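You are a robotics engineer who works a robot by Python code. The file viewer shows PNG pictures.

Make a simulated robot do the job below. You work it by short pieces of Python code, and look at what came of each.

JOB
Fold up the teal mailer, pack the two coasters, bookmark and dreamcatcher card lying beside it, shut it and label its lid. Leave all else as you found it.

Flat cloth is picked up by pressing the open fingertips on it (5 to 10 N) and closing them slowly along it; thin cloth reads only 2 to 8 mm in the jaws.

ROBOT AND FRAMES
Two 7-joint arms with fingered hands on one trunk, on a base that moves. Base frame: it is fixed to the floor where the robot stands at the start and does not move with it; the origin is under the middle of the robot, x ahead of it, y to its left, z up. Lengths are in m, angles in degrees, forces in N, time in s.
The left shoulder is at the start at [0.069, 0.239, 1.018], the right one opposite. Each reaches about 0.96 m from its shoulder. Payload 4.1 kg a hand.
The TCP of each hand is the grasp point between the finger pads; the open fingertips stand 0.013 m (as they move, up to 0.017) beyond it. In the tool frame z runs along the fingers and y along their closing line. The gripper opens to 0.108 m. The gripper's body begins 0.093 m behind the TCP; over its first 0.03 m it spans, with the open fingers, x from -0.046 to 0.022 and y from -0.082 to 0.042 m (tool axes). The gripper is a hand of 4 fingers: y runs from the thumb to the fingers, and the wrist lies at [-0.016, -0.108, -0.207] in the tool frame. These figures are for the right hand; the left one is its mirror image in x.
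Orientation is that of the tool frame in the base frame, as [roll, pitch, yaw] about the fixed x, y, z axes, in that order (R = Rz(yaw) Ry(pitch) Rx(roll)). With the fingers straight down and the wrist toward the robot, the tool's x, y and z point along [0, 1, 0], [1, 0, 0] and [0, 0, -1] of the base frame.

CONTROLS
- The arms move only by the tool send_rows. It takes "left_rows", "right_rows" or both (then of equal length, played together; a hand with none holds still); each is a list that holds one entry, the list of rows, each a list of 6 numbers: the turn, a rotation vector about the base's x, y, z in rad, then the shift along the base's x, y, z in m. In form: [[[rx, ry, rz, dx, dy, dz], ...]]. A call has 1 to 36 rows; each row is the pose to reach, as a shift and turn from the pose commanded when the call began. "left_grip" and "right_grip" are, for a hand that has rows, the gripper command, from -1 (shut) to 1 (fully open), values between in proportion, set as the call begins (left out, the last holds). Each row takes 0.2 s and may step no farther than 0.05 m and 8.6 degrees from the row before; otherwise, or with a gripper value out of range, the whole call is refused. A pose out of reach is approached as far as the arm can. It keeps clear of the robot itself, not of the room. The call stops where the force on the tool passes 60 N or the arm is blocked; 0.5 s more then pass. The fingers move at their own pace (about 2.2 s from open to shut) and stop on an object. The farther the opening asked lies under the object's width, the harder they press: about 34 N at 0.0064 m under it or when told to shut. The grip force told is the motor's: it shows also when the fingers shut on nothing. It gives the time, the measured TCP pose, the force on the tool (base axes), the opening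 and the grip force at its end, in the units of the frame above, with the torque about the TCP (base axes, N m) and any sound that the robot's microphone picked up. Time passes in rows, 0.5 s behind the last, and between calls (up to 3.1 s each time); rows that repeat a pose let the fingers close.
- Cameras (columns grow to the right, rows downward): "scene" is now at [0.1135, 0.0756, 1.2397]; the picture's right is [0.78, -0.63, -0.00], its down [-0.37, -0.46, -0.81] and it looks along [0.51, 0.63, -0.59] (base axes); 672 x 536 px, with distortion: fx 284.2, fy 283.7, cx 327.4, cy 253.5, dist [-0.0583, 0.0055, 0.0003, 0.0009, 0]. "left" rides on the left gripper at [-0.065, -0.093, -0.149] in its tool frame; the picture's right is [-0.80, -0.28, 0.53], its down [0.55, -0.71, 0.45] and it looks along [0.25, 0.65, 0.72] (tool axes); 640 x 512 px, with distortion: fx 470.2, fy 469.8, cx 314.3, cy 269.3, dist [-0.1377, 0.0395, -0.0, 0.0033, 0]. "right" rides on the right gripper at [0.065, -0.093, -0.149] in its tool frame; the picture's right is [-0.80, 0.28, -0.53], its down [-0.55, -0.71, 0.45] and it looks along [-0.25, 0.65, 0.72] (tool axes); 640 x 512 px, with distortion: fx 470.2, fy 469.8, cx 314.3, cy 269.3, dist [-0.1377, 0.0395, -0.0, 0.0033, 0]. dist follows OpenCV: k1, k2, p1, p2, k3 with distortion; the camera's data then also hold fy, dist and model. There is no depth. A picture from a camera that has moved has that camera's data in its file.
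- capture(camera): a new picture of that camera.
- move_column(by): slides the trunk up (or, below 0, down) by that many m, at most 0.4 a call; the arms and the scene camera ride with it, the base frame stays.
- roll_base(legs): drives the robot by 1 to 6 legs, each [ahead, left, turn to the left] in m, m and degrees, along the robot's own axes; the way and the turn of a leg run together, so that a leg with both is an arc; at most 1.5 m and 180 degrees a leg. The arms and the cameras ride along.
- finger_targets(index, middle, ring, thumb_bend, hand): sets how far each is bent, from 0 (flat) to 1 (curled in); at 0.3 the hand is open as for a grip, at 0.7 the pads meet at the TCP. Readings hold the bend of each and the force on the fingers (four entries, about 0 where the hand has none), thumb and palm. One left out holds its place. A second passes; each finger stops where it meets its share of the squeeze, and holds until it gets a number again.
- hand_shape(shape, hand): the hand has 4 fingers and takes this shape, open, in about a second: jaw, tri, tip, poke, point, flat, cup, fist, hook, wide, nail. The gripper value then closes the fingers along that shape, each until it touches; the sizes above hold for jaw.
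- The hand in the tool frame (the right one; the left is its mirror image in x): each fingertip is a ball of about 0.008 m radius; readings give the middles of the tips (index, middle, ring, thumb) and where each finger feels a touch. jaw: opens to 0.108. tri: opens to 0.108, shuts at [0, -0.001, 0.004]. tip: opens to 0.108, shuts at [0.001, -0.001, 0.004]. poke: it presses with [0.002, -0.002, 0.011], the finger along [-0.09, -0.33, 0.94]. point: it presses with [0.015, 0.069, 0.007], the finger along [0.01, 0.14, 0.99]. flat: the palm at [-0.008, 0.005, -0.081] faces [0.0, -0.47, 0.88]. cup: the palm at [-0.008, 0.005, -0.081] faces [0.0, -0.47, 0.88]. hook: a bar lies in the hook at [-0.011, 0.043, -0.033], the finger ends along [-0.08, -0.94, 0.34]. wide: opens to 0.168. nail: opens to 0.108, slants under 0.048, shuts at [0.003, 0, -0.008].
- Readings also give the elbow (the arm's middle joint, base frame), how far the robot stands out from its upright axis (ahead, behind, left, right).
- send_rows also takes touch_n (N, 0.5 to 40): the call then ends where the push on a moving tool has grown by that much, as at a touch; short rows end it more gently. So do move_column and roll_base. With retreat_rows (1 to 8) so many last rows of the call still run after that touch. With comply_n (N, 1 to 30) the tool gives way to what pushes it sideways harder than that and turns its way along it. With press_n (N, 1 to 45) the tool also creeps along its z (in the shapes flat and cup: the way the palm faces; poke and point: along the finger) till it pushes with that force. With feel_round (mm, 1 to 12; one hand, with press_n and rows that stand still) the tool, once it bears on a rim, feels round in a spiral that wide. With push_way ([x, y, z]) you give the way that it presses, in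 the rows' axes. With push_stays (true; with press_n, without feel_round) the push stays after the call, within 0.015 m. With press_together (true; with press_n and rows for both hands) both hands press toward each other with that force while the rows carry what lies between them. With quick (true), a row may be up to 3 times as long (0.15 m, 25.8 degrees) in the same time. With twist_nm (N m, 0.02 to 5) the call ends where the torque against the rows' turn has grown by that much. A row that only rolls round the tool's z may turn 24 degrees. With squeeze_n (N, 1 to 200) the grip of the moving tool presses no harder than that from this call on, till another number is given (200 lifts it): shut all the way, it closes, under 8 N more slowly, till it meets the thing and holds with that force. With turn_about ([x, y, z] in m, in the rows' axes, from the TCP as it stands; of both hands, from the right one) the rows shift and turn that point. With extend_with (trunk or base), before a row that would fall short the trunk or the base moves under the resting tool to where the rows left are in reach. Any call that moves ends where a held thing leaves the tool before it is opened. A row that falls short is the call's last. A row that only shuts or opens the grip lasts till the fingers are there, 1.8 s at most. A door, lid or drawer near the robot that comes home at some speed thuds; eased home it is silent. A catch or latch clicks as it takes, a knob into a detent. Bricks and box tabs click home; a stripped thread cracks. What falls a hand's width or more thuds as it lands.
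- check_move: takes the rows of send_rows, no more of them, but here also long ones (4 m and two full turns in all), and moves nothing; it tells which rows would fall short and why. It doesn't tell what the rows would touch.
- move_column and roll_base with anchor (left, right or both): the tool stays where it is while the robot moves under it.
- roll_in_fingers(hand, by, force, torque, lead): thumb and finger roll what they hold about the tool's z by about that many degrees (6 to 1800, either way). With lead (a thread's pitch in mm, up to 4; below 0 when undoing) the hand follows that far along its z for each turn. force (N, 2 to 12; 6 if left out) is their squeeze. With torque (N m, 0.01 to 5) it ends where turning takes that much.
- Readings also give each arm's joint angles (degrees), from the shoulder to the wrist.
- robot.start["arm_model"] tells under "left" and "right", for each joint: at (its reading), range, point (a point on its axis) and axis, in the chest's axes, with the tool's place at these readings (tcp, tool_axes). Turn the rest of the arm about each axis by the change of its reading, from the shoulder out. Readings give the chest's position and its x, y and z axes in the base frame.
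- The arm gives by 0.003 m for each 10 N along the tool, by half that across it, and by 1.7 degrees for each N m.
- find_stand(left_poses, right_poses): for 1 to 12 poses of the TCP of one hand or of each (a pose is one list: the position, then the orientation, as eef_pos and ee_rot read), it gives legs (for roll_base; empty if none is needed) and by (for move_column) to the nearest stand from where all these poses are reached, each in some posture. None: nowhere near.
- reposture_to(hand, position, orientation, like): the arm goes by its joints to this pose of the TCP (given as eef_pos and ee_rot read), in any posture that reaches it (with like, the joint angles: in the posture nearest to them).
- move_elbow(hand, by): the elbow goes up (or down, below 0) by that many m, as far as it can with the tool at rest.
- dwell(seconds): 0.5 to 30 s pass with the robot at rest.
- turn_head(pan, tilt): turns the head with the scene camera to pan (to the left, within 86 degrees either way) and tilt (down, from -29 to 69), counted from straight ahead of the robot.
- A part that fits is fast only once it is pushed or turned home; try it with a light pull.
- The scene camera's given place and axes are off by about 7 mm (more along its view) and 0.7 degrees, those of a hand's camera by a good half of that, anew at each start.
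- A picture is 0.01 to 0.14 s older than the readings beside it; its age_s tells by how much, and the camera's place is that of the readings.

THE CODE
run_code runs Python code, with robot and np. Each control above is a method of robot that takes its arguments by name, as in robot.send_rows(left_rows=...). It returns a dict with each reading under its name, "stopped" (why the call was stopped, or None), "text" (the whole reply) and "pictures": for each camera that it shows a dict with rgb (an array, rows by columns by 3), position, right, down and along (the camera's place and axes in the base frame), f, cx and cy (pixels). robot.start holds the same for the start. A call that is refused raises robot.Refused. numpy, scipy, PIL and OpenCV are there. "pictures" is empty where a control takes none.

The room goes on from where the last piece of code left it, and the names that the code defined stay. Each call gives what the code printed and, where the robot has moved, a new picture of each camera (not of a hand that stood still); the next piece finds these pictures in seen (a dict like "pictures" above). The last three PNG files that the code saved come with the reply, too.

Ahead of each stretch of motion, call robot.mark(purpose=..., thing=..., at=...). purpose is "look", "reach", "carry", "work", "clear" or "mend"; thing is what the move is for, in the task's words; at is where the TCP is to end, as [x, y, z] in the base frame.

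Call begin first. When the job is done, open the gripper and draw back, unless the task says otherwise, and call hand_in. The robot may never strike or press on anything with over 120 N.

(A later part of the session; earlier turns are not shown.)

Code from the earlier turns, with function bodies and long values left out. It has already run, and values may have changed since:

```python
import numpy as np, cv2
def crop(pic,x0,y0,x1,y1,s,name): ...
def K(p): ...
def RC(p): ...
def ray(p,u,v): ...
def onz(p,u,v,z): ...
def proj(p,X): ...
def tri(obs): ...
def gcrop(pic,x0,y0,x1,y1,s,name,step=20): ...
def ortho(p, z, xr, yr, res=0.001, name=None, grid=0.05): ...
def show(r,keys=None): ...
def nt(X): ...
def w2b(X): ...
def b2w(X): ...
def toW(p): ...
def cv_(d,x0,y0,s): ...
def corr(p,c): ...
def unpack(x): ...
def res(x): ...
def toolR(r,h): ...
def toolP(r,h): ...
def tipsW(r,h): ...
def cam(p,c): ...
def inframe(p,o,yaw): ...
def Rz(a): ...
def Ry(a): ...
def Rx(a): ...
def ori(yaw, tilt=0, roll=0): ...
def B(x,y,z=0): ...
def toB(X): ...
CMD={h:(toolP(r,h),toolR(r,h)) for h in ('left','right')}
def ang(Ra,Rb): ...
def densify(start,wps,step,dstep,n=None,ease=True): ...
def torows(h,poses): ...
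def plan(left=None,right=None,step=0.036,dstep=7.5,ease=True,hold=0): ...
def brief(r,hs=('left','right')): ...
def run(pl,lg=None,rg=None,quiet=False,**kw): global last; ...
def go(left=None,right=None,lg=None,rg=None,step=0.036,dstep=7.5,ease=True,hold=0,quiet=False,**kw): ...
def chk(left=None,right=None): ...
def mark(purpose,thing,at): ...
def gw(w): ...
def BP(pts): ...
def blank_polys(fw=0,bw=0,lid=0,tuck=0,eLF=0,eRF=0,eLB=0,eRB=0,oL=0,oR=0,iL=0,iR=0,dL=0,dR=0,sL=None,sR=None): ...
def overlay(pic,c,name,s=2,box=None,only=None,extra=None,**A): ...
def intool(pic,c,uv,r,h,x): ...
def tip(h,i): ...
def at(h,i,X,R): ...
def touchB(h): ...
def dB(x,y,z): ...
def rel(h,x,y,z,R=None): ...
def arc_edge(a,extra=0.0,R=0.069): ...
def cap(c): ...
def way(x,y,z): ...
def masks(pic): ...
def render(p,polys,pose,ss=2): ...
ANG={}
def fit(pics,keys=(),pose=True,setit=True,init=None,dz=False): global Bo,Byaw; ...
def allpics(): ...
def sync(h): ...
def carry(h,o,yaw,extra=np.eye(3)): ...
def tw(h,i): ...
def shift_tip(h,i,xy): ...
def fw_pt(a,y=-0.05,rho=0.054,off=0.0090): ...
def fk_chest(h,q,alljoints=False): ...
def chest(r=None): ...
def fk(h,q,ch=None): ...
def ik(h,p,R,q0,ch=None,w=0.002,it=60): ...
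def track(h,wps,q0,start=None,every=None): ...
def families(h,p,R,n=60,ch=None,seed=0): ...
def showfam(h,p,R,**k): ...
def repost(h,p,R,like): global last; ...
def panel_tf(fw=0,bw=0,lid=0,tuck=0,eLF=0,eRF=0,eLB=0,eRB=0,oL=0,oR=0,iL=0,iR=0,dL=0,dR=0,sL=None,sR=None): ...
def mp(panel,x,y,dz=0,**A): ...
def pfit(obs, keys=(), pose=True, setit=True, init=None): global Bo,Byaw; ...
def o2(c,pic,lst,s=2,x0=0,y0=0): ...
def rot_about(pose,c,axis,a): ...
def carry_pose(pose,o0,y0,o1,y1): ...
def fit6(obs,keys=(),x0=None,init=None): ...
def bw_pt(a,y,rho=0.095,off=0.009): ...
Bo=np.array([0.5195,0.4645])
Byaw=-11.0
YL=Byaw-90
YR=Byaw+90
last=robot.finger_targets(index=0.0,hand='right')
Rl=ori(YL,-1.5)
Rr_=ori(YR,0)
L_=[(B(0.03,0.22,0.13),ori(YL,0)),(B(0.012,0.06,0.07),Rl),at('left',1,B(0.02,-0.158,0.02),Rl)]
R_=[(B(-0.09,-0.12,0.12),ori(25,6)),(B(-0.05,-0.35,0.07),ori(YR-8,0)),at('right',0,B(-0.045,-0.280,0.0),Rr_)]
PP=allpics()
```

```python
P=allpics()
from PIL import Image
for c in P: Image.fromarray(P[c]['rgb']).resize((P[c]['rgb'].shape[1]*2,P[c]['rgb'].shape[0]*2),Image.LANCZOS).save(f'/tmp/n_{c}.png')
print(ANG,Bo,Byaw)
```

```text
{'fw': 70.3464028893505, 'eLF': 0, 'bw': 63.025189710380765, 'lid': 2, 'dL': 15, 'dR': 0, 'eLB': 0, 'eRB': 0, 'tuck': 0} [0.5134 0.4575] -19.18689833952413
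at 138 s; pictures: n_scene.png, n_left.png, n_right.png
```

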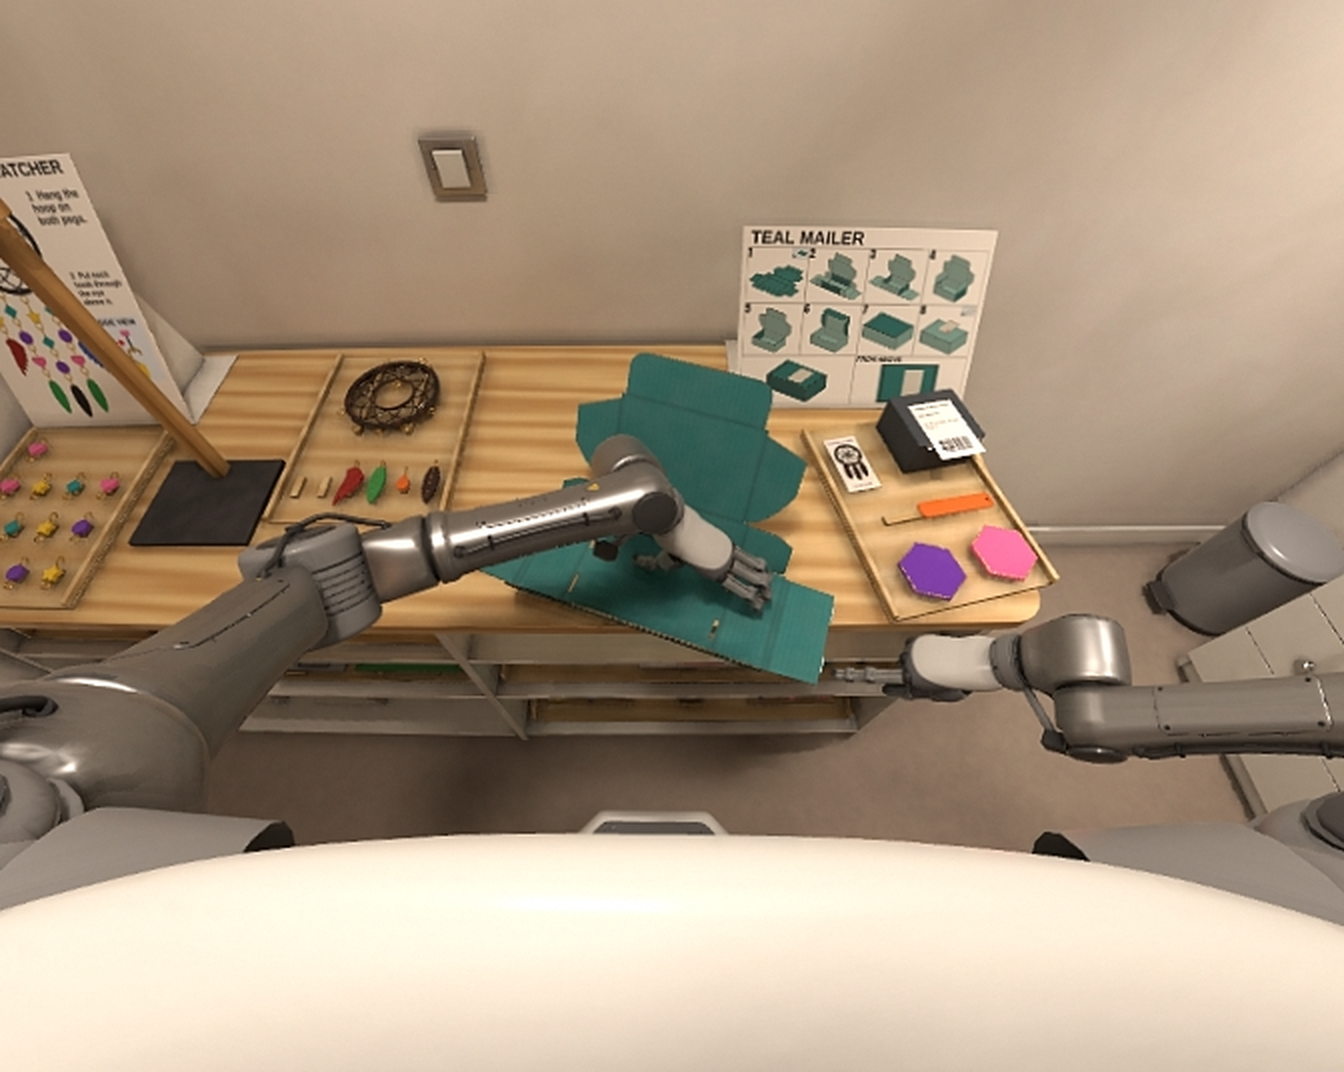

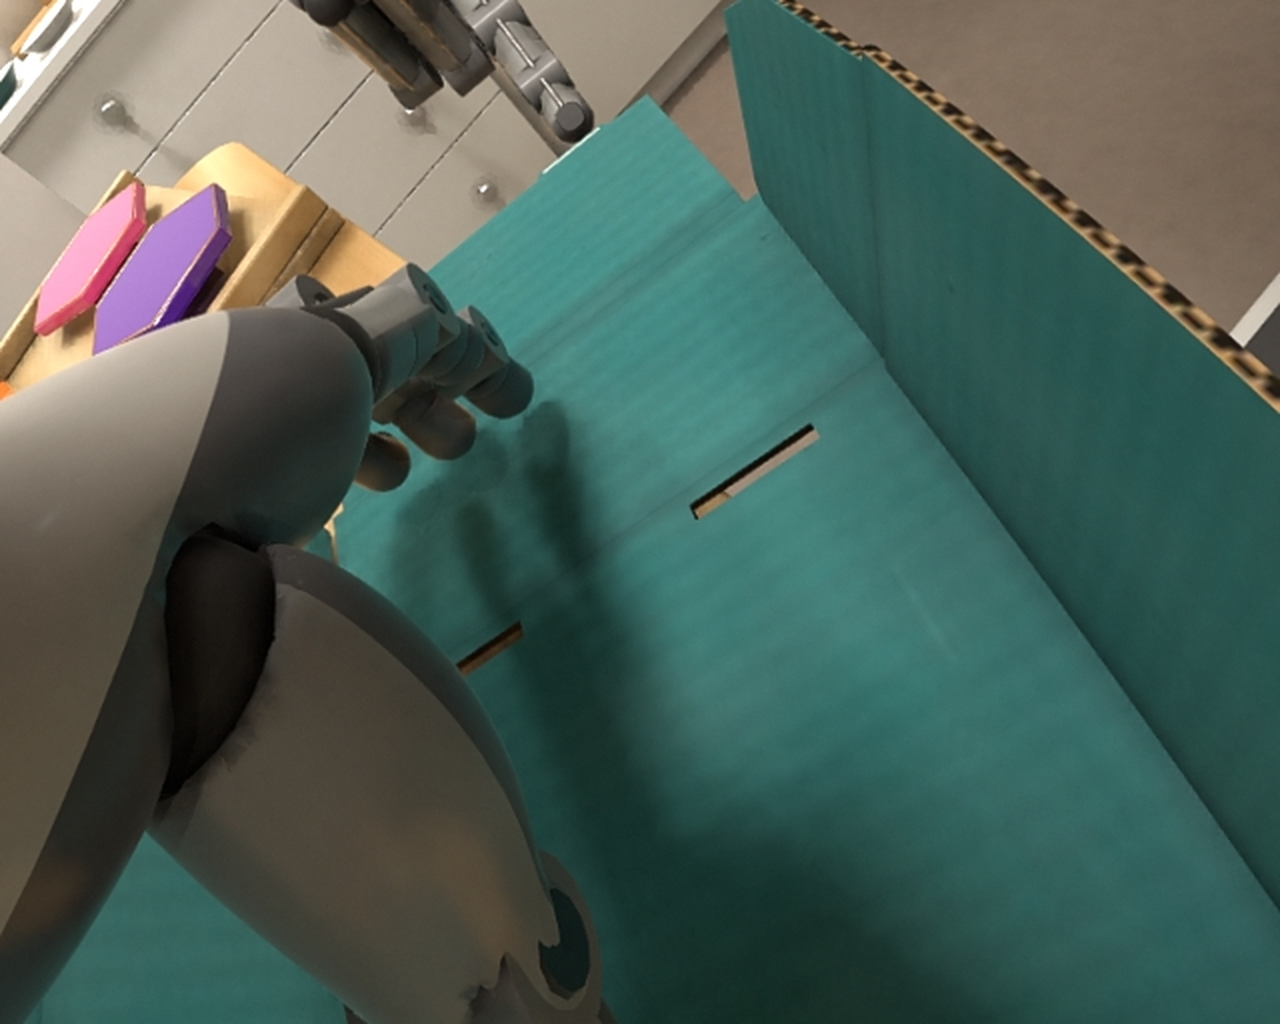

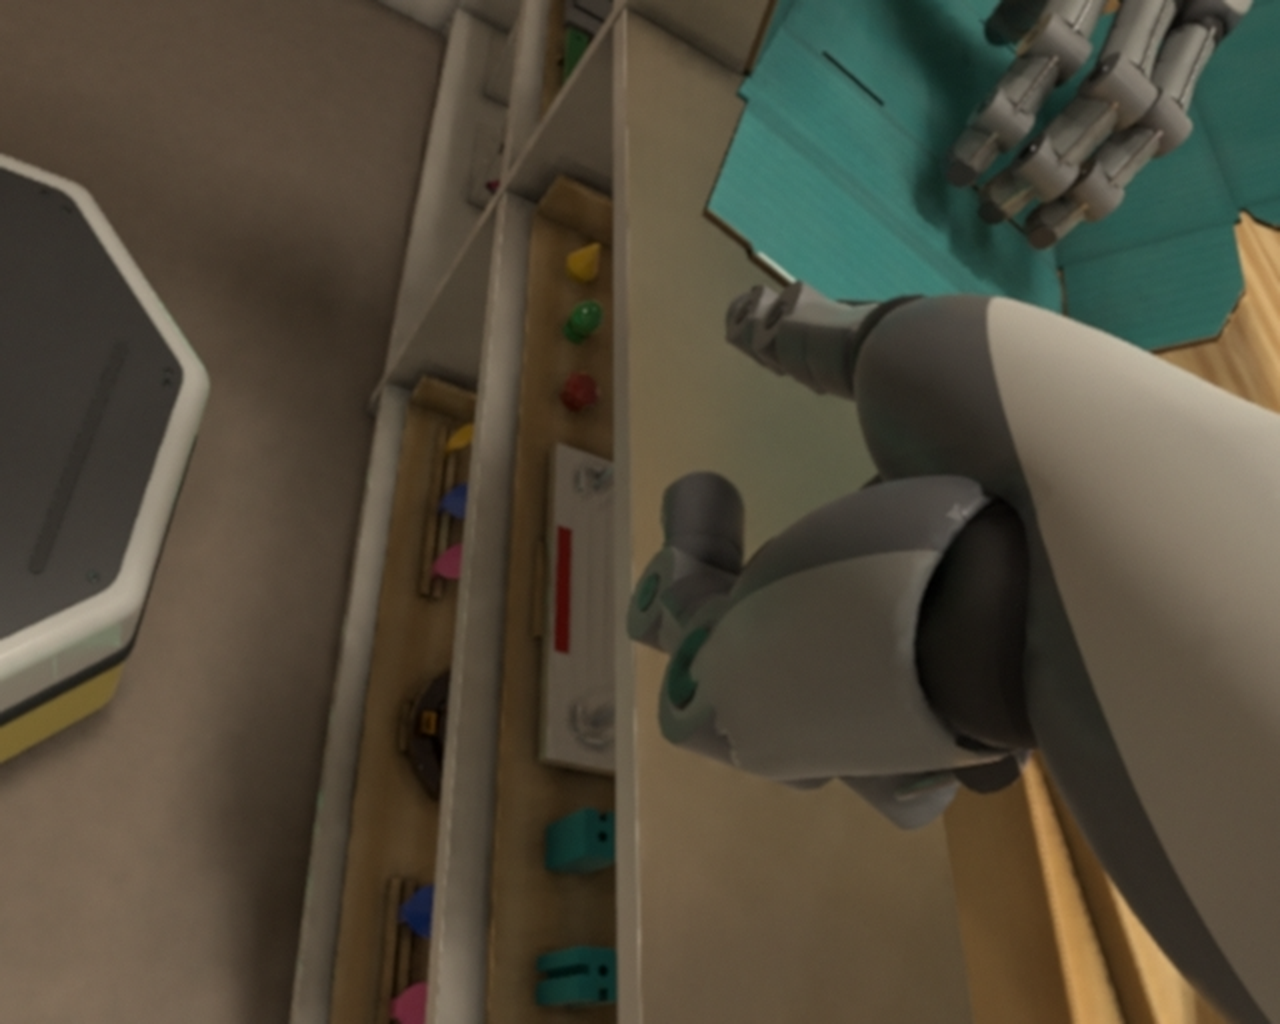

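```python
brief(last)
print({k:v for k,v in last.items() if k not in ('text','pictures')})
```

```text
t 137.8 stopped: None
left B [ 0.0096 -0.0668  0.0047] F_B [-0.1 -0.5 -0.1] w 0.1675 gf 0.0 ff [0.0, 0.0, 0.0, 0.0, 0.0, 0.0] err [-1.1 -1.1  1. ] 0.3
   tipsB [[0.0018, -0.1581, 0.0215], [0.0196, -0.1593, 0.0213], [0.0376, -0.1594, 0.026], [0.0195, 0.0234, 0.0217]] q [41.8, 21.4, -66.2, 90.5, 71.1, -60.0, -46.1]
right B [-0.0306 -0.3848 -0.0261] F_B [-0.2  0.1 -0.4] w 0.0546 gf 0.1 ff [0.0, 0.0, 0.0, 0.0, 0.0, 0.0] err [ 1.1 -1.3 -0.1] 0.1
   tipsB [[-0.0426, -0.2808, -0.0003], [-0.0195, -0.3934, 0.034], [-0.0027, -0.3957, 0.0413], [-0.0409, -0.3502, 0.002]] q [30.8, 77.1, -98.6, 111.2, 28.3, 0.3, 8.1]
  * left joints allow a turn about the tool's z of [160.0, -110.0]
  * right joints allow a turn about the tool's z of [170.0, -250.0]
  * stops so far 1, the hardest at 64 N
{'stopped': None, 'time': 137.8, 'left_eef_pos': [0.3127, 0.553, 0.8049], 'left_ee_rot': [-178.7, 0.0, 3.5], 'left_contact_force': [-0.1, -0.5, -0.1], 'left_wrist_torque': [-0.01, -0.01, 0.0], 'left_gripper_width': 0.1675, 'left_gripper_force': 0.0, 'left_shape': 'wide', 'left_bend': [0.12, 0.14, 0.1, 0.0], 'left_finger forces': [0.0, 0.0, 0.0, 0.0, 0.0, 0.0], 'left_fingertips': [[-0.0081, 0.0909, -0.0189], [0.0097, 0.0921, -0.0187], [0.0277, 0.0922, -0.0234], [0.0102, -0.0905, -0.015]], 'left_joint angles': [41.8, 21.4, -66.2, 90.5, 71.1, -60.0, -46.1], 'left_elbow': [0.0385, 0.8454, 1.0848], 'right_eef_pos': [0.291, 0.2332, 0.7741], 'right_ee_rot': [180.0, -0.1, -176.7], 'right_contact_force': [-0.2, 0.1, -0.4], 'right_wrist_torque': [-0.01, 0.02, 0.03], 'right_gripper_width': 0.0546, 'right_gripper_force': 0.1, 'right_shape': 'fingers', 'right_bend': [0.0, 0.99, 1.0, 0.99], 'right_finger forces':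 [0.0, 0.0, 0.0, 0.0, 0.0, 0.0], 'right_fingertips': [[0.0121, 0.104, -0.0258], [-0.011, -0.0086, -0.0601], [-0.0277, -0.0109, -0.0674], [0.0104, 0.0346, -0.0281]], 'right_joint angles': [30.8, 77.1, -98.6, 111.2, 28.3, 0.3, 8.1], 'right_elbow': [0.2377, -0.061, 1.2569], "left joints allow a turn about the tool's z of": [160.0, -110.0], "right joints allow a turn about the tool's z of": [170.0, -250.0], 'trunk travel left (down, up)': [-0.849, 0.091], 'robot x, y, heading': [-0.1628, 0.4189, 22.2], 'stands out': [0.596, 0.289, 0.388, 0.676], 'chest position': [-0.1594, 0.4163, 1.3435], 'chest axes': [[0.9253, 0.3792, -0.0031], [-0.3792, 0.9253, 0.0016], [0.0035, -0.0003, 1.0]], 'head pan, tilt': [0.1, 54.9], 'stops so far': '1, the hardest at 64 N'}
at 138 s; pictures: none, as the robot has not moved
```

```python
def wallpt(th,r,n=0.009,x=-0.045,y0=-0.187,z0=0.001,s=-1):
    t=np.radians(th); return B(x,y0+s*(r*np.cos(t)+n*np.sin(t)),z0+r*np.sin(t)-n*np.cos(t))
pR=at('right',0,B(-0.045,-0.247,-0.024),Rr_)
mark('reach','teal mailer: right side wall',pR[0])
go(left=[rel('left',0,-0.002,-0.009)],right=[at('right',0,B(-0.044,-0.272,-0.021),Rr_),pR],step=0.02,quiet=True)
mark('work','teal mailer: hold the blank down',CMD['left'][0])
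go(left=[rel('left',0,0,0)],hold=3,press_n=22,push_stays=True,push_way=[0,0,-1],quiet=True)
brief(last); print(touchB('left'))
```

```text
t 140.3 stopped: None
left B [ 0.011  -0.0687 -0.0098] F_B [-3.   4.3 22.8] w 0.1679 gf 0.1 ff [1.0, 11.6, 0.1, 0.0, 9.9, 0.0] err [0.  0.4 4.2] 0.0
   tipsB [[0.003, -0.1613, 0.0087], [0.0199, -0.1616, 0.0092], [0.0388, -0.1611, 0.0127], [0.0208, 0.0215, 0.0078]] q [41.1, 20.1, -66.4, 87.5, 71.4, -58.2, -48.7]
right B [-0.0328 -0.3528 -0.0492] F_B [-0.7  0.6 -0.1] w 0.0546 gf 0.0 ff [0.0, 0.0, 0.0, 0.0, 0.1, 0.1] err [-0.5 -1.8  0.6] 0.0
   tipsB [[-0.0449, -0.2488, -0.0234], [-0.0218, -0.3614, 0.0109], [-0.0051, -0.3637, 0.0182], [-0.0432, -0.3182, -0.0211]] q [28.5, 71.4, -95.1, 108.6, 27.8, -3.2, 8.6]
  * left_mean force [-0.77, 2.66, 14.0]
  * left_still pressing with 22
  * left_touch [[-0.0096, 0.0926, -0.0127], [0.0096, 0.098, -0.0136], None, [0.0103, -0.0919, -0.011]]
  * right_mean force [-0.02, -0.29, -0.18]
  * left joints allow a turn about the tool's z of [150.0, -100.0]
  * stops so far 1, the hardest at 64 N
[[0.0016, -0.1615, 0.0017], [0.0208, -0.1668, 0.0027], None, [0.0209, 0.0231, 0.0024]]
at 140 s; pictures: scene, right, left
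```

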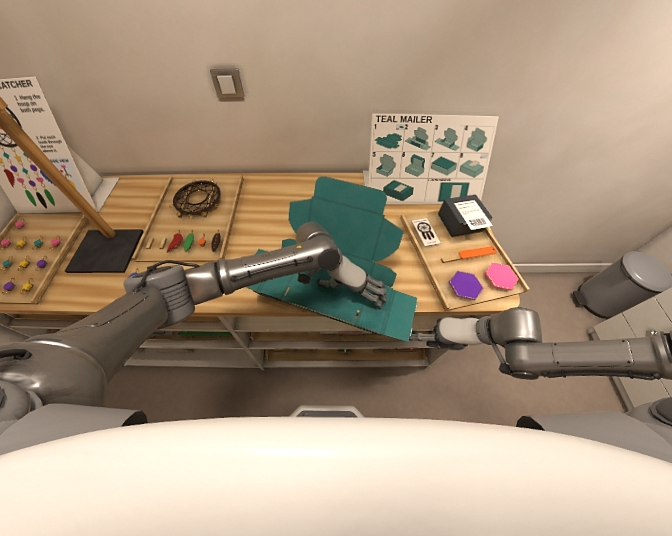

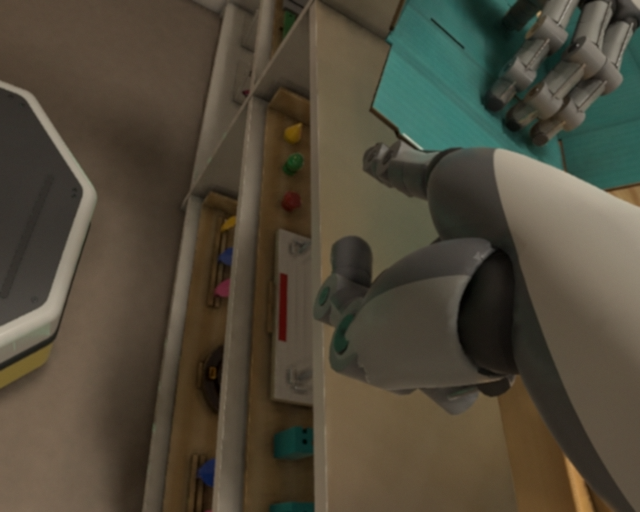

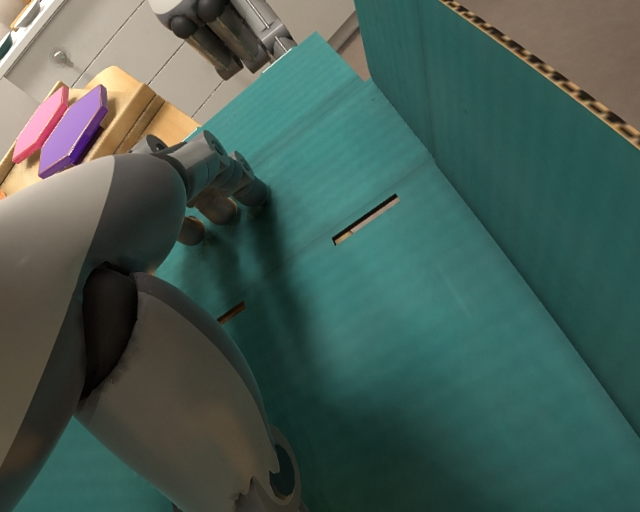

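```python
sync('left')
wps=[at('right',0,wallpt(th,r,x=x),Rr_) for th,r,x in [(0,0.056,-0.045),(20,0.054,-0.045),(40,0.053,-0.043),(60,0.052,-0.04),(80,0.052,-0.037),(95,0.052,-0.035)]]
mark('work','teal mailer: fold the right inner wall',wps[-1][0])
go(right=wps,step=0.014,quiet=True); brief(last); print(touchB('right'))
```

```text
t 142.6 stopped: None
left B [ 0.0112 -0.0696 -0.0097] F_B [-2.9  3.3 21.8] w 0.1678 gf 0.0 ff [0.0, 12.9, 0.0, 0.0, 9.2, 0.1] err [-0.  -0.6  4.3] 0.4
   tipsB [[0.0037, -0.1617, 0.009], [0.0216, -0.1633, 0.0091], [0.039, -0.1619, 0.0134], [0.021, 0.0207, 0.0075]] q [41.1, 20.2, -66.3, 87.6, 71.6, -58.2, -49.0]
right B [-0.0228 -0.2973  0.0293] F_B [ 0.2 -1.4  0.5] w 0.0457 gf 1.0 ff [1.5, 0.0, 0.0, 0.1, 0.0, 0.1] err [-0.5 -1.8  1.5] 0.1
   tipsB [[-0.0337, -0.205, 0.045], [-0.0118, -0.306, 0.0894], [0.0049, -0.3083, 0.0967], [-0.0332, -0.2628, 0.0575]] q [36.9, 74.5, -95.3, 121.5, 29.7, -13.3, 13.7]
  * left_still pressing with 22
  * left_touch [None, [0.0074, 0.0965, -0.0115], None, [0.0095, -0.0907, -0.0108]]
  * right_touch [[0.0084, 0.1007, -0.0144], None, None, None]
  * right joints allow a turn about the tool's z of [170.0, -30.0]
  * stops so far 1, the hardest at 64 N
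[[-0.0312, -0.1966, 0.0439], None, None, None]
at 143 s; pictures: scene, right
```

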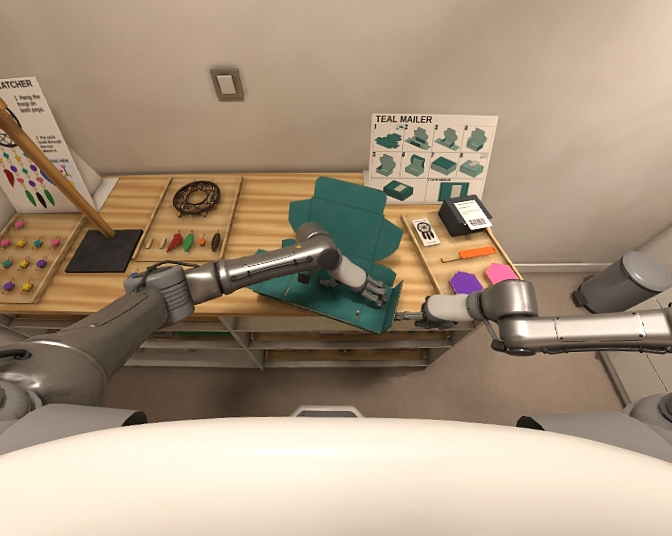

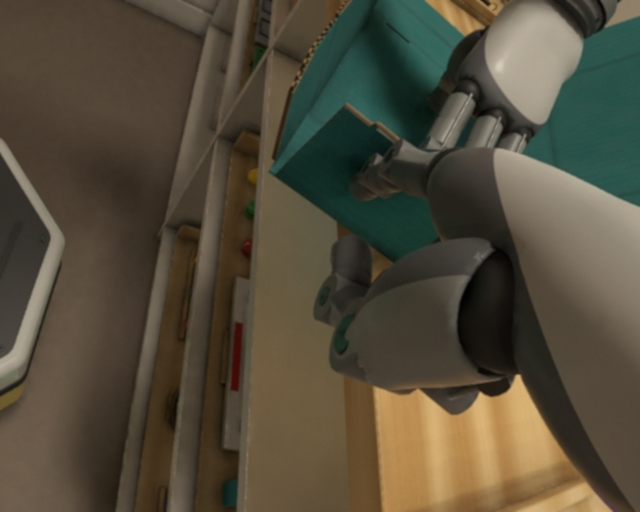

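```python
P=allpics(); print(last['right_bend'],last['right_fingertips'])
ANG.update(iR=80)
overlay(P['left'],'left','/tmp/a.png',s=2,**ANG)
overlay(P['right'],'right','/tmp/b.png',s=3,box=(200,0,560,300),**ANG)
gcrop(P['left'],200,0,440,200,5,'/tmp/c.png')
```

```text
[0.1, 0.99, 1.0, 0.99] [[0.0109, 0.0923, -0.0155], [-0.011, -0.0086, -0.0601], [-0.0277, -0.0109, -0.0674], [0.0104, 0.0346, -0.0281]]
at 145 s; pictures: a.png, b.png, c.png
```

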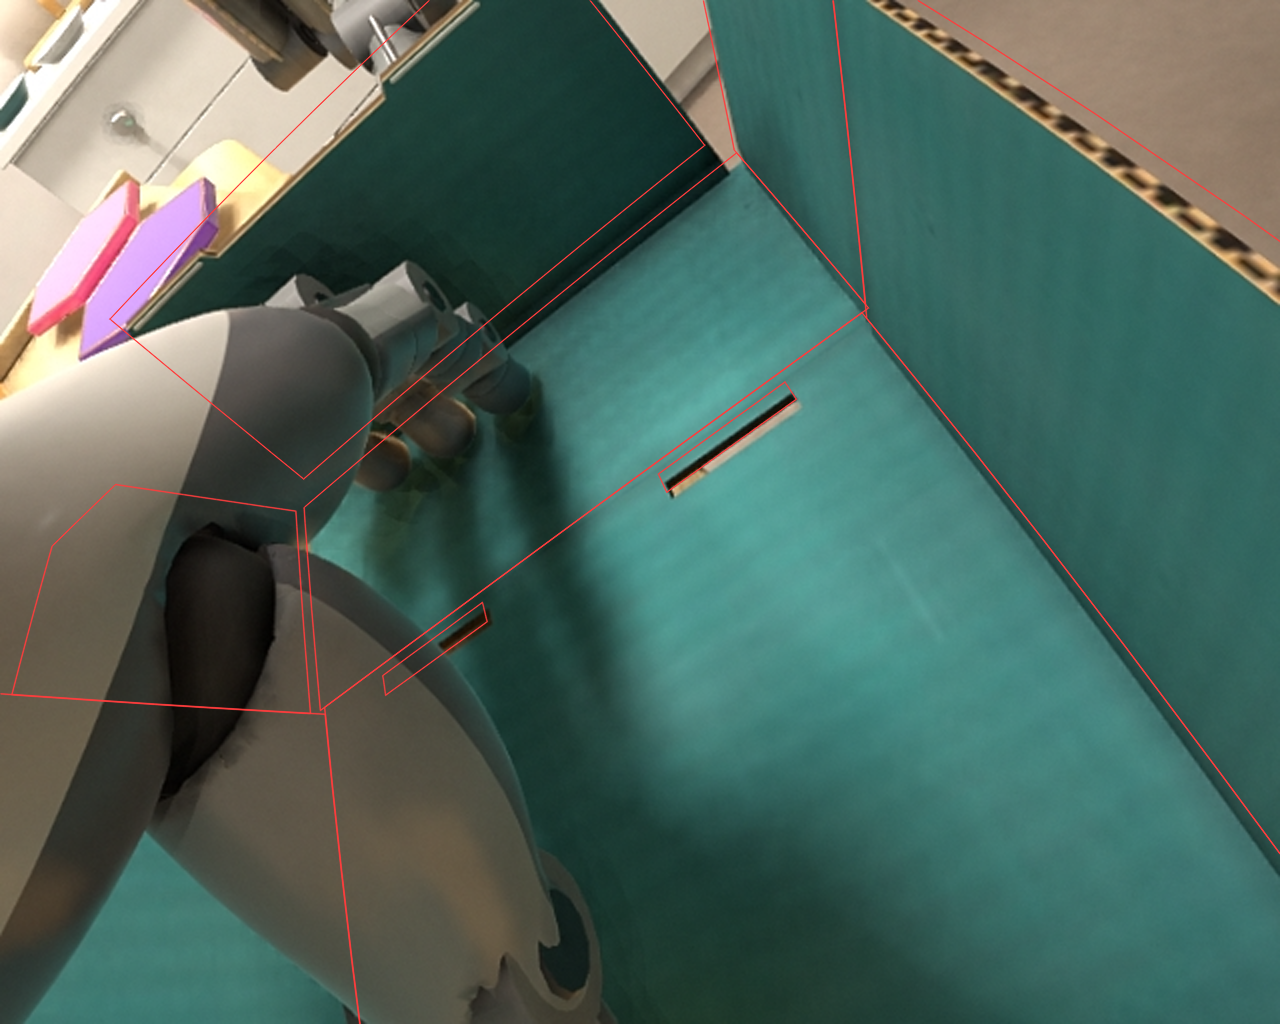

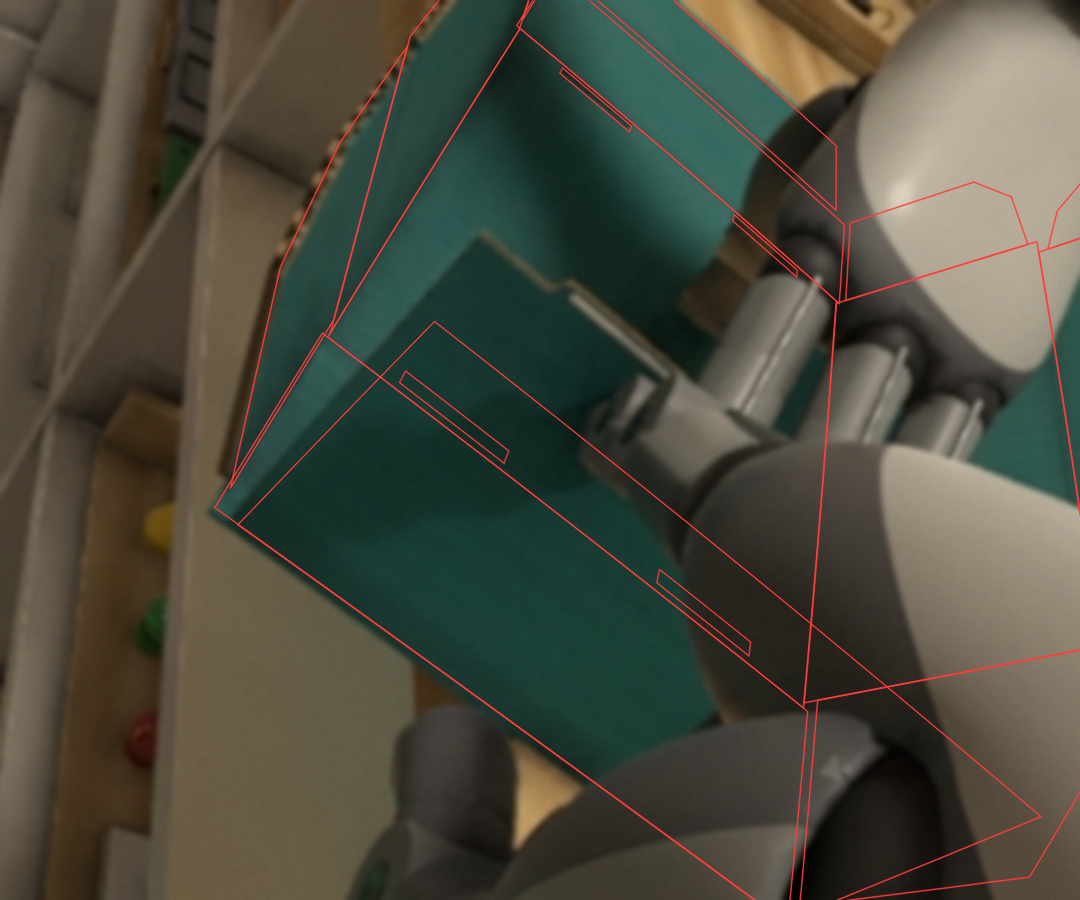

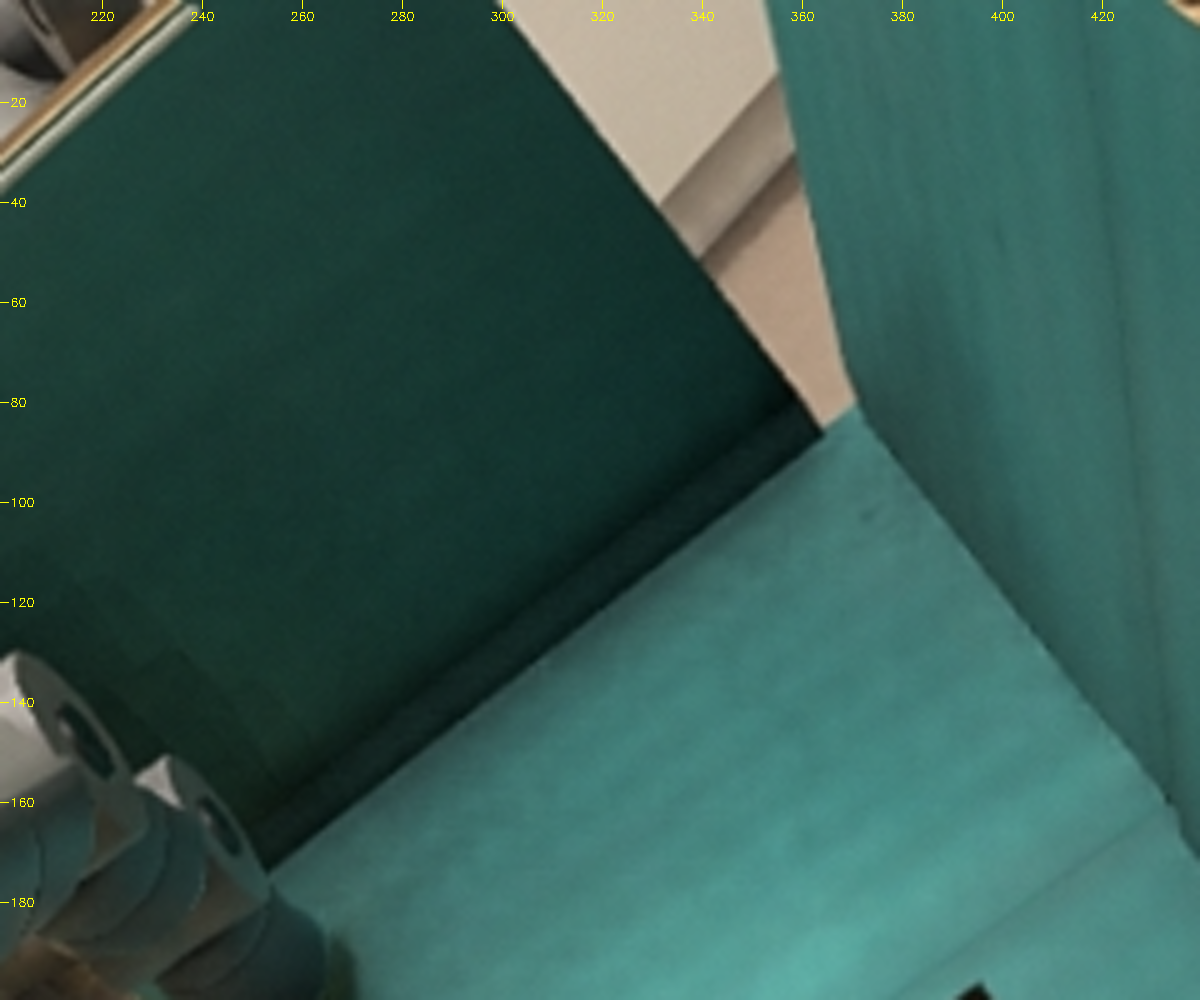

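```python
obs=o2('left',P['left'],[('oR',(-0.076,-0.1835),(741,162)),('iR',(-0.024,-0.2565),(385,97)),('iR',(0.024,-0.2565),(217,256)),('base',(-0.055,-0.1045),(800,408)),('base',(-0.024,-0.1045),(673,496)),('base',(0.024,-0.1045),(491,622)),('base',(-0.0745,-0.111),(868,322)),('iR',((-0.071,-0.19),(-0.0685,-0.2565)),(600,0))])
obs+=o2('right',P['right'],[('iR',(-0.0685,-0.2565),(483,233)),('oR',(-0.076,-0.1835),(209,512)),('iR',(-0.055,-0.2565),(555,288)),('base',(-0.076,-0.113),(331,336))],s=3,x0=200)
pfit(obs,keys=('iR','sR','oR'),init=dict(iR=95,sR=80,oR=0),setit=False)
print(last['right_touch'], touchB('right'))
pfit(obs[:8],keys=('iR','sR'),init=dict(iR=95,sR=80,oR=0),setit=False)
pfit(obs[8:],keys=('iR',),init=dict(iR=95,sR=80,oR=0),setit=False)
```

```text
pfit [  0.5145   0.4582 -19.4801] {'iR': (100.3, 32.2), 'sR': (100.4, 329.2), 'oR': (-1.2, 0.4)} res [-0.3  0.5 -0.5 -0.6 -0.5  1.7  0.1 -0.   0.1 -0.9  0.3 -0.1 -0.8 -0.6  0.6 -0.3 -0.8  0.8  0.2 -0.1 -0.  -1.1 -0.5  0.4  0.3  1.1 -0.4  0.  -0.6  1.3  1.7
  0.5  0.9  1.7]
[[0.0084, 0.1007, -0.0144], None, None, None] [[-0.0312, -0.1966, 0.0439], None, None, None]
pfit [  0.5145   0.4588 -19.6466] {'iR': (102.6, 1.3), 'sR': (58.4, 19.4)} res [-1.   1.2 -1.1 -0.4 -0.3  1.1  0.3  0.2 -0.5 -0.3  0.5 -0.4 -0.3 -0.4  0.4  0.1 -0.6  0.7  0.8  0.1 -0.4 -0.4]
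pfit [  0.5172   0.4535 -20.6192] {'iR': (103.1, 3.2)} res [-0.  -0.2 -0.4  0.8 -0.8 -0.5 -0.3  0.7  1.  -0.9  0.3 -0. ]
at 145 s; pictures: none, as the robot has not moved
```

```python
pfit(obs,keys=('iR',),init=dict(iR=100,sR=70,oR=0)); ANG['sR']=70
ex=np.array([tw('right',0),B(*touchB('right')[0]),toolP(last,'right')+toolR(last,'right')@np.array([0.0121,0.104,-0.0258])])
overlay(P['right'],'right','/tmp/b.png',s=4,box=(240,40,520,280),extra=ex,only=('iR','oR'),**ANG)
overlay(P['scene'],'scene','/tmp/a.png',s=7,box=(340,250,490,360),extra=ex,only=('iR','oR'),**ANG)
print(toB(ex))
```

```text
pfit [  0.5144   0.4582 -19.4495] {'iR': (102.3, 1.1)} res [-1.6  1.  -0.5 -1.  -0.4  1.7 -0.3 -0.1  0.2 -0.9  0.4 -0.1 -0.9 -0.5  0.5 -0.3 -0.7  0.7  0.1  0.  -0.  -1.1  0.   0.2  0.3  2.  -0.9  0.  -0.1  1.   1.7
  0.4  1.   1.7]
[[-0.0334 -0.2062  0.045 ]
 [-0.0309 -0.1978  0.0439]
 [-0.0346 -0.1945  0.0553]]
at 145 s; pictures: b.png, a.png
```

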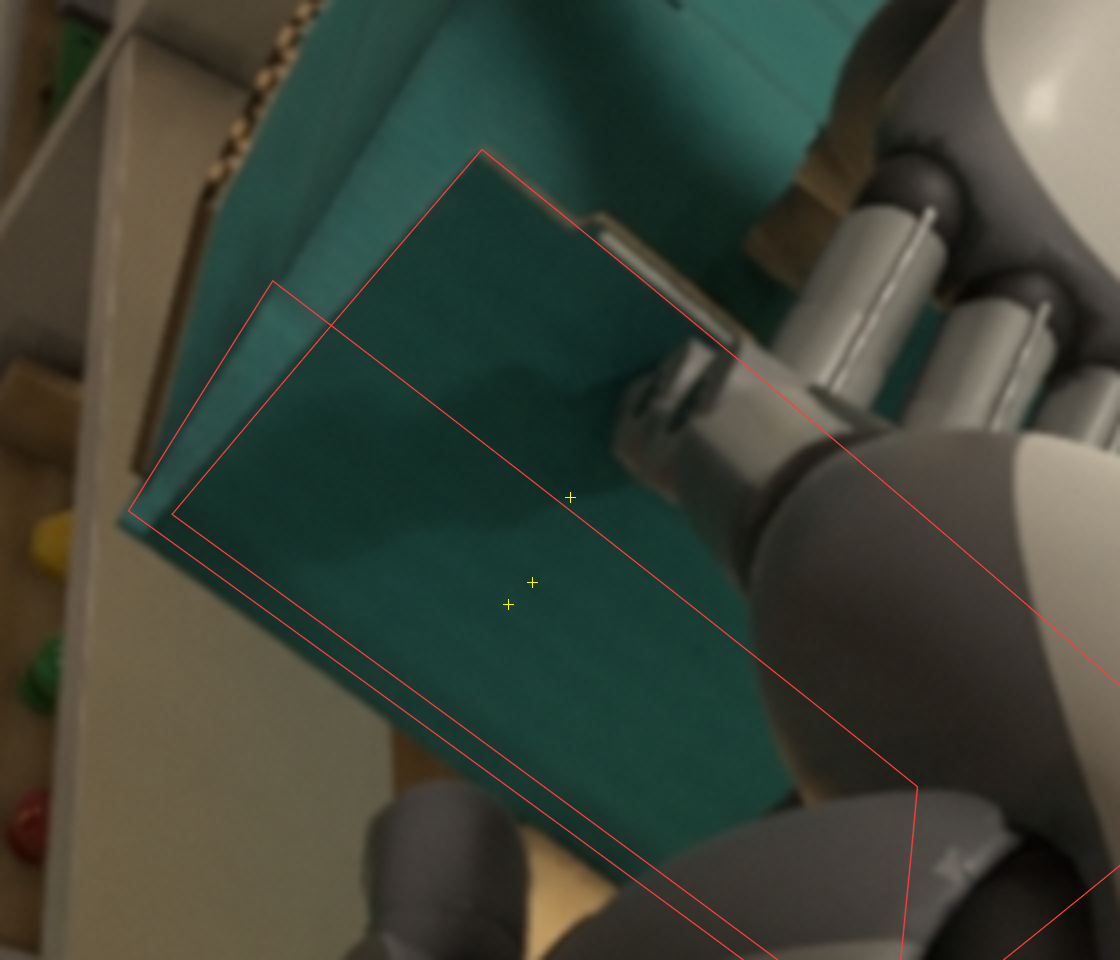

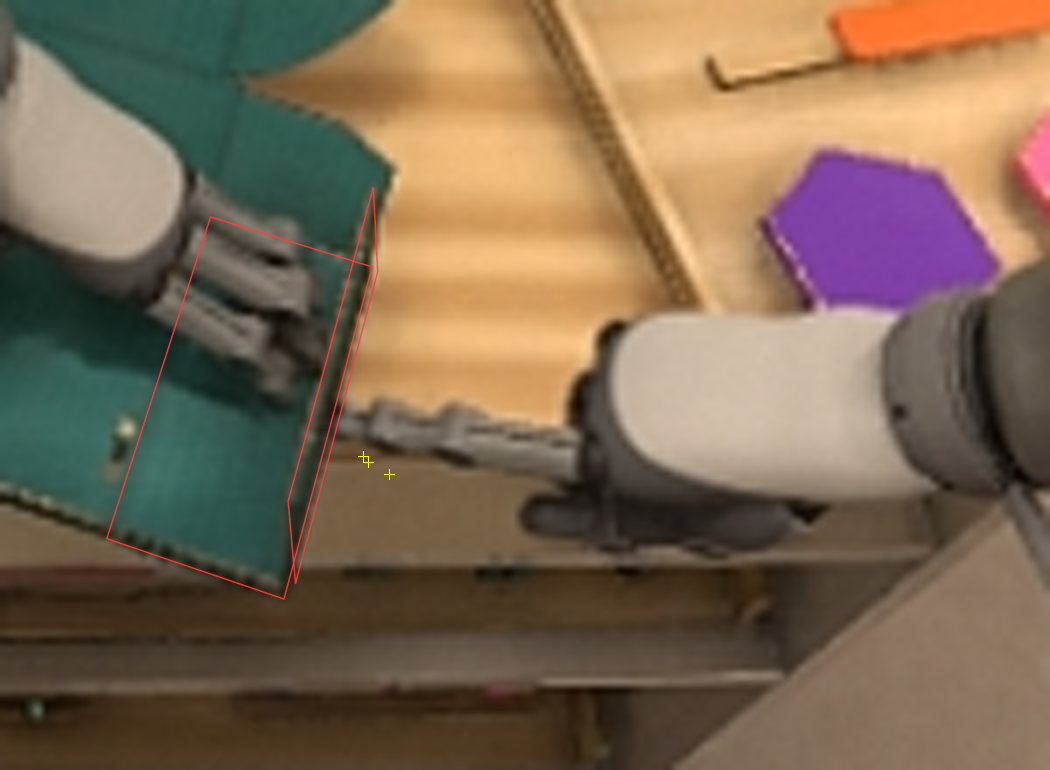

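```python
r=robot.capture(camera='right')
print({k:v for k,v in r.items() if k.startswith('right') or k=='time'})
```

```text
{}
at 145 s; pictures: none, as the robot has not moved
```

```python
last=robot.dwell(seconds=0.5); brief(last); print(last['right_bend'],last['right_fingertips'],touchB('right'))
```

```text
t 145.2 stopped: None
left B [ 0.0111 -0.0709 -0.0095] F_B [-2.   1.8 22.3] w 0.1678 gf 0.1 ff [0.1, 13.5, 0.0, 0.1, 8.8, 0.1] err [-0.  -1.   4.5] 0.5
   tipsB [[0.0039, -0.163, 0.0093], [0.0216, -0.1631, 0.0095], [0.0392, -0.163, 0.0138], [0.0204, 0.0195, 0.0075]] q [41.1, 20.2, -66.2, 87.6, 71.7, -58.1, -49.0]
right B [-0.0213 -0.2973  0.0292] F_B [ 0.3 -1.5  1. ] w 0.0456 gf 0.6 ff [0.9, 0.0, 0.1, 0.0, 0.0, 0.0] err [ 0.6 -1.1  1.4] 0.1
   tipsB [[-0.0438, -0.2063, 0.0448], [-0.0103, -0.306, 0.0893], [0.0064, -0.3082, 0.0966], [-0.0319, -0.2628, 0.0574]] q [36.9, 74.5, -95.2, 121.4, 29.6, -13.3, 13.7]
  * left_mean force [-3.11, 2.85, 21.93]
  * left_still pressing with 22
  * left_touch [None, [0.0076, 0.097, -0.012], None, [0.0097, -0.0915, -0.0112]]
  * right_mean force [0.19, -1.03, 0.56]
  * right_touch [[0.0178, 0.1006, -0.0126], None, None, None]
  * stops so far 1, the hardest at 64 N
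[0.1, 0.99, 1.0, 0.99] [[0.0221, 0.0912, -0.0154], [-0.011, -0.0086, -0.0601], [-0.0277, -0.0109, -0.0674], [0.0104, 0.0346, -0.0281]] [[-0.0396, -0.1968, 0.042], None, None, None]
at 145 s; pictures: scene
```

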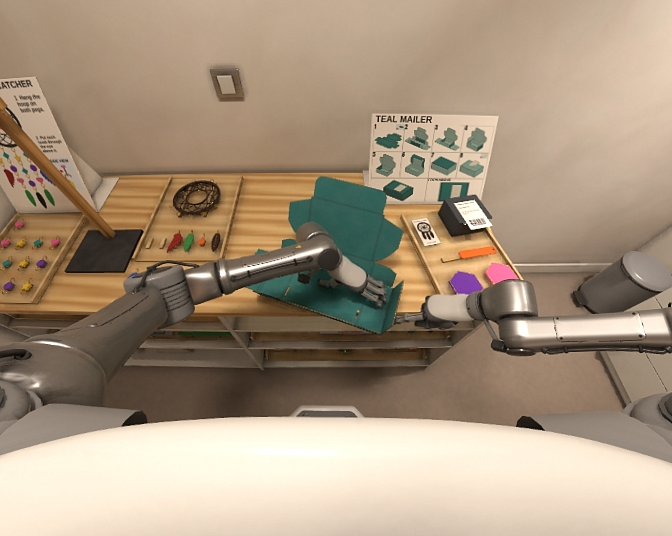

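```python
ims=[]
for i in range(6):
    r=robot.capture(camera='right'); ims.append(r['pictures']['right']['rgb'][60:260,260:500]); print(r.get('time'),r['text'][:80])
Image.fromarray(cv2.resize(np.vstack([np.hstack(ims[:3]),np.hstack(ims[3:])]),None,fx=2,fy=2)).save('/tmp/a.png')
```

```text
None taken
None taken
None taken
None taken
None taken
None taken
at 146 s; pictures: a.png
```

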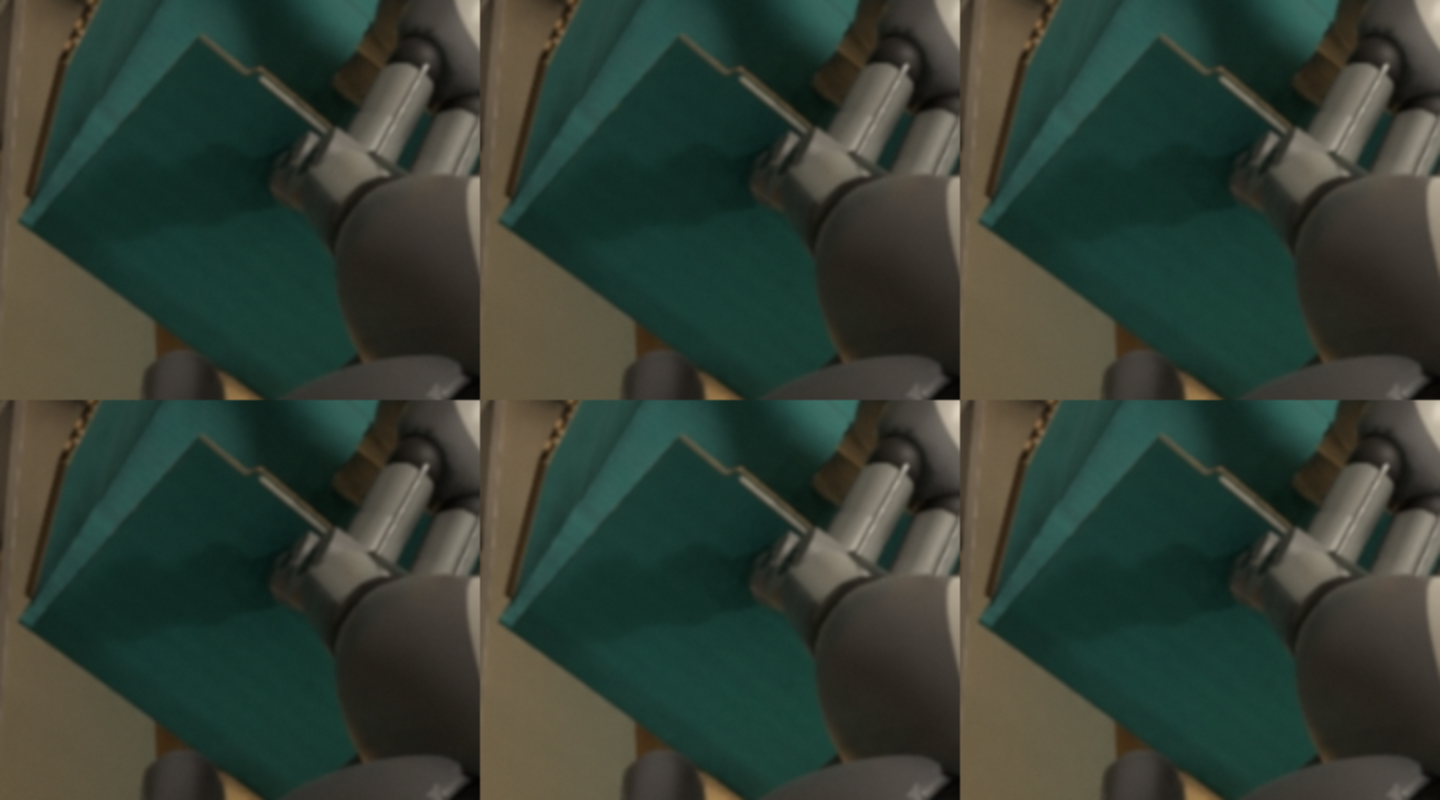

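```python
last=robot.hand_shape(shape='point',hand='right'); brief(last,('right',)); print(last['right_fingertips'],last['right_bend'],touchB('right'))
P=allpics()
overlay(P['left'],'left','/tmp/a.png',s=2,box=(0,0,640,300),only=('iR','oR'),**dict(ANG,iR=57,sR=40))
overlay(P['right'],'right','/tmp/b.png',s=2,box=(150,0,640,400),only=('iR','oR'),**dict(ANG,iR=57,sR=40))
YL=Byaw-90;YR=Byaw+90
tgt=(B(0.0,0.122,0.002),CMD['left'][1])
chk(left=[rel('left',0,0,0.016),tgt])
```

```text
t 146.8 stopped: None
right B [-0.0216 -0.2972  0.0293] F_B [-0.6 -0.8 -0.7] w 0.1038 gf 0.0 ff [0.5, 0.0, 0.1, 0.0, 0.1, 0.0] err [ 0.3 -0.9  1.5] 0.0
   tipsB [[-0.0368, -0.2321, 0.0287], [-0.0101, -0.304, 0.0901], [0.0061, -0.308, 0.0967], [-0.0322, -0.2627, 0.0574]] q [36.9, 74.4, -95.2, 121.4, 29.6, -13.4, 13.7]
  * left_still pressing with 22
  * left_touch [None, [0.0081, 0.0971, -0.0116], None, [0.0103, -0.0911, -0.0111]]
  * right_touch [[0.0139, 0.0672, -0.0339], None, None, None]
  * stops so far 1, the hardest at 64 N
[[0.0149, 0.0652, 0.0006], [-0.0115, -0.0068, -0.0608], [-0.0277, -0.0109, -0.0674], [0.0104, 0.0346, -0.0281]] [0.29, 1.0, 1.0, 0.99] [[-0.0358, -0.2301, 0.0632], None, None, None]
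every row is in reach
left fingertips at the last pose, as now bent (base frame): [[0.29, 0.65, 0.815], [0.308, 0.651, 0.814], [0.325, 0.652, 0.819], [0.298, 0.834, 0.817]]
at 147 s; pictures: scene, right, a.png, b.png
```

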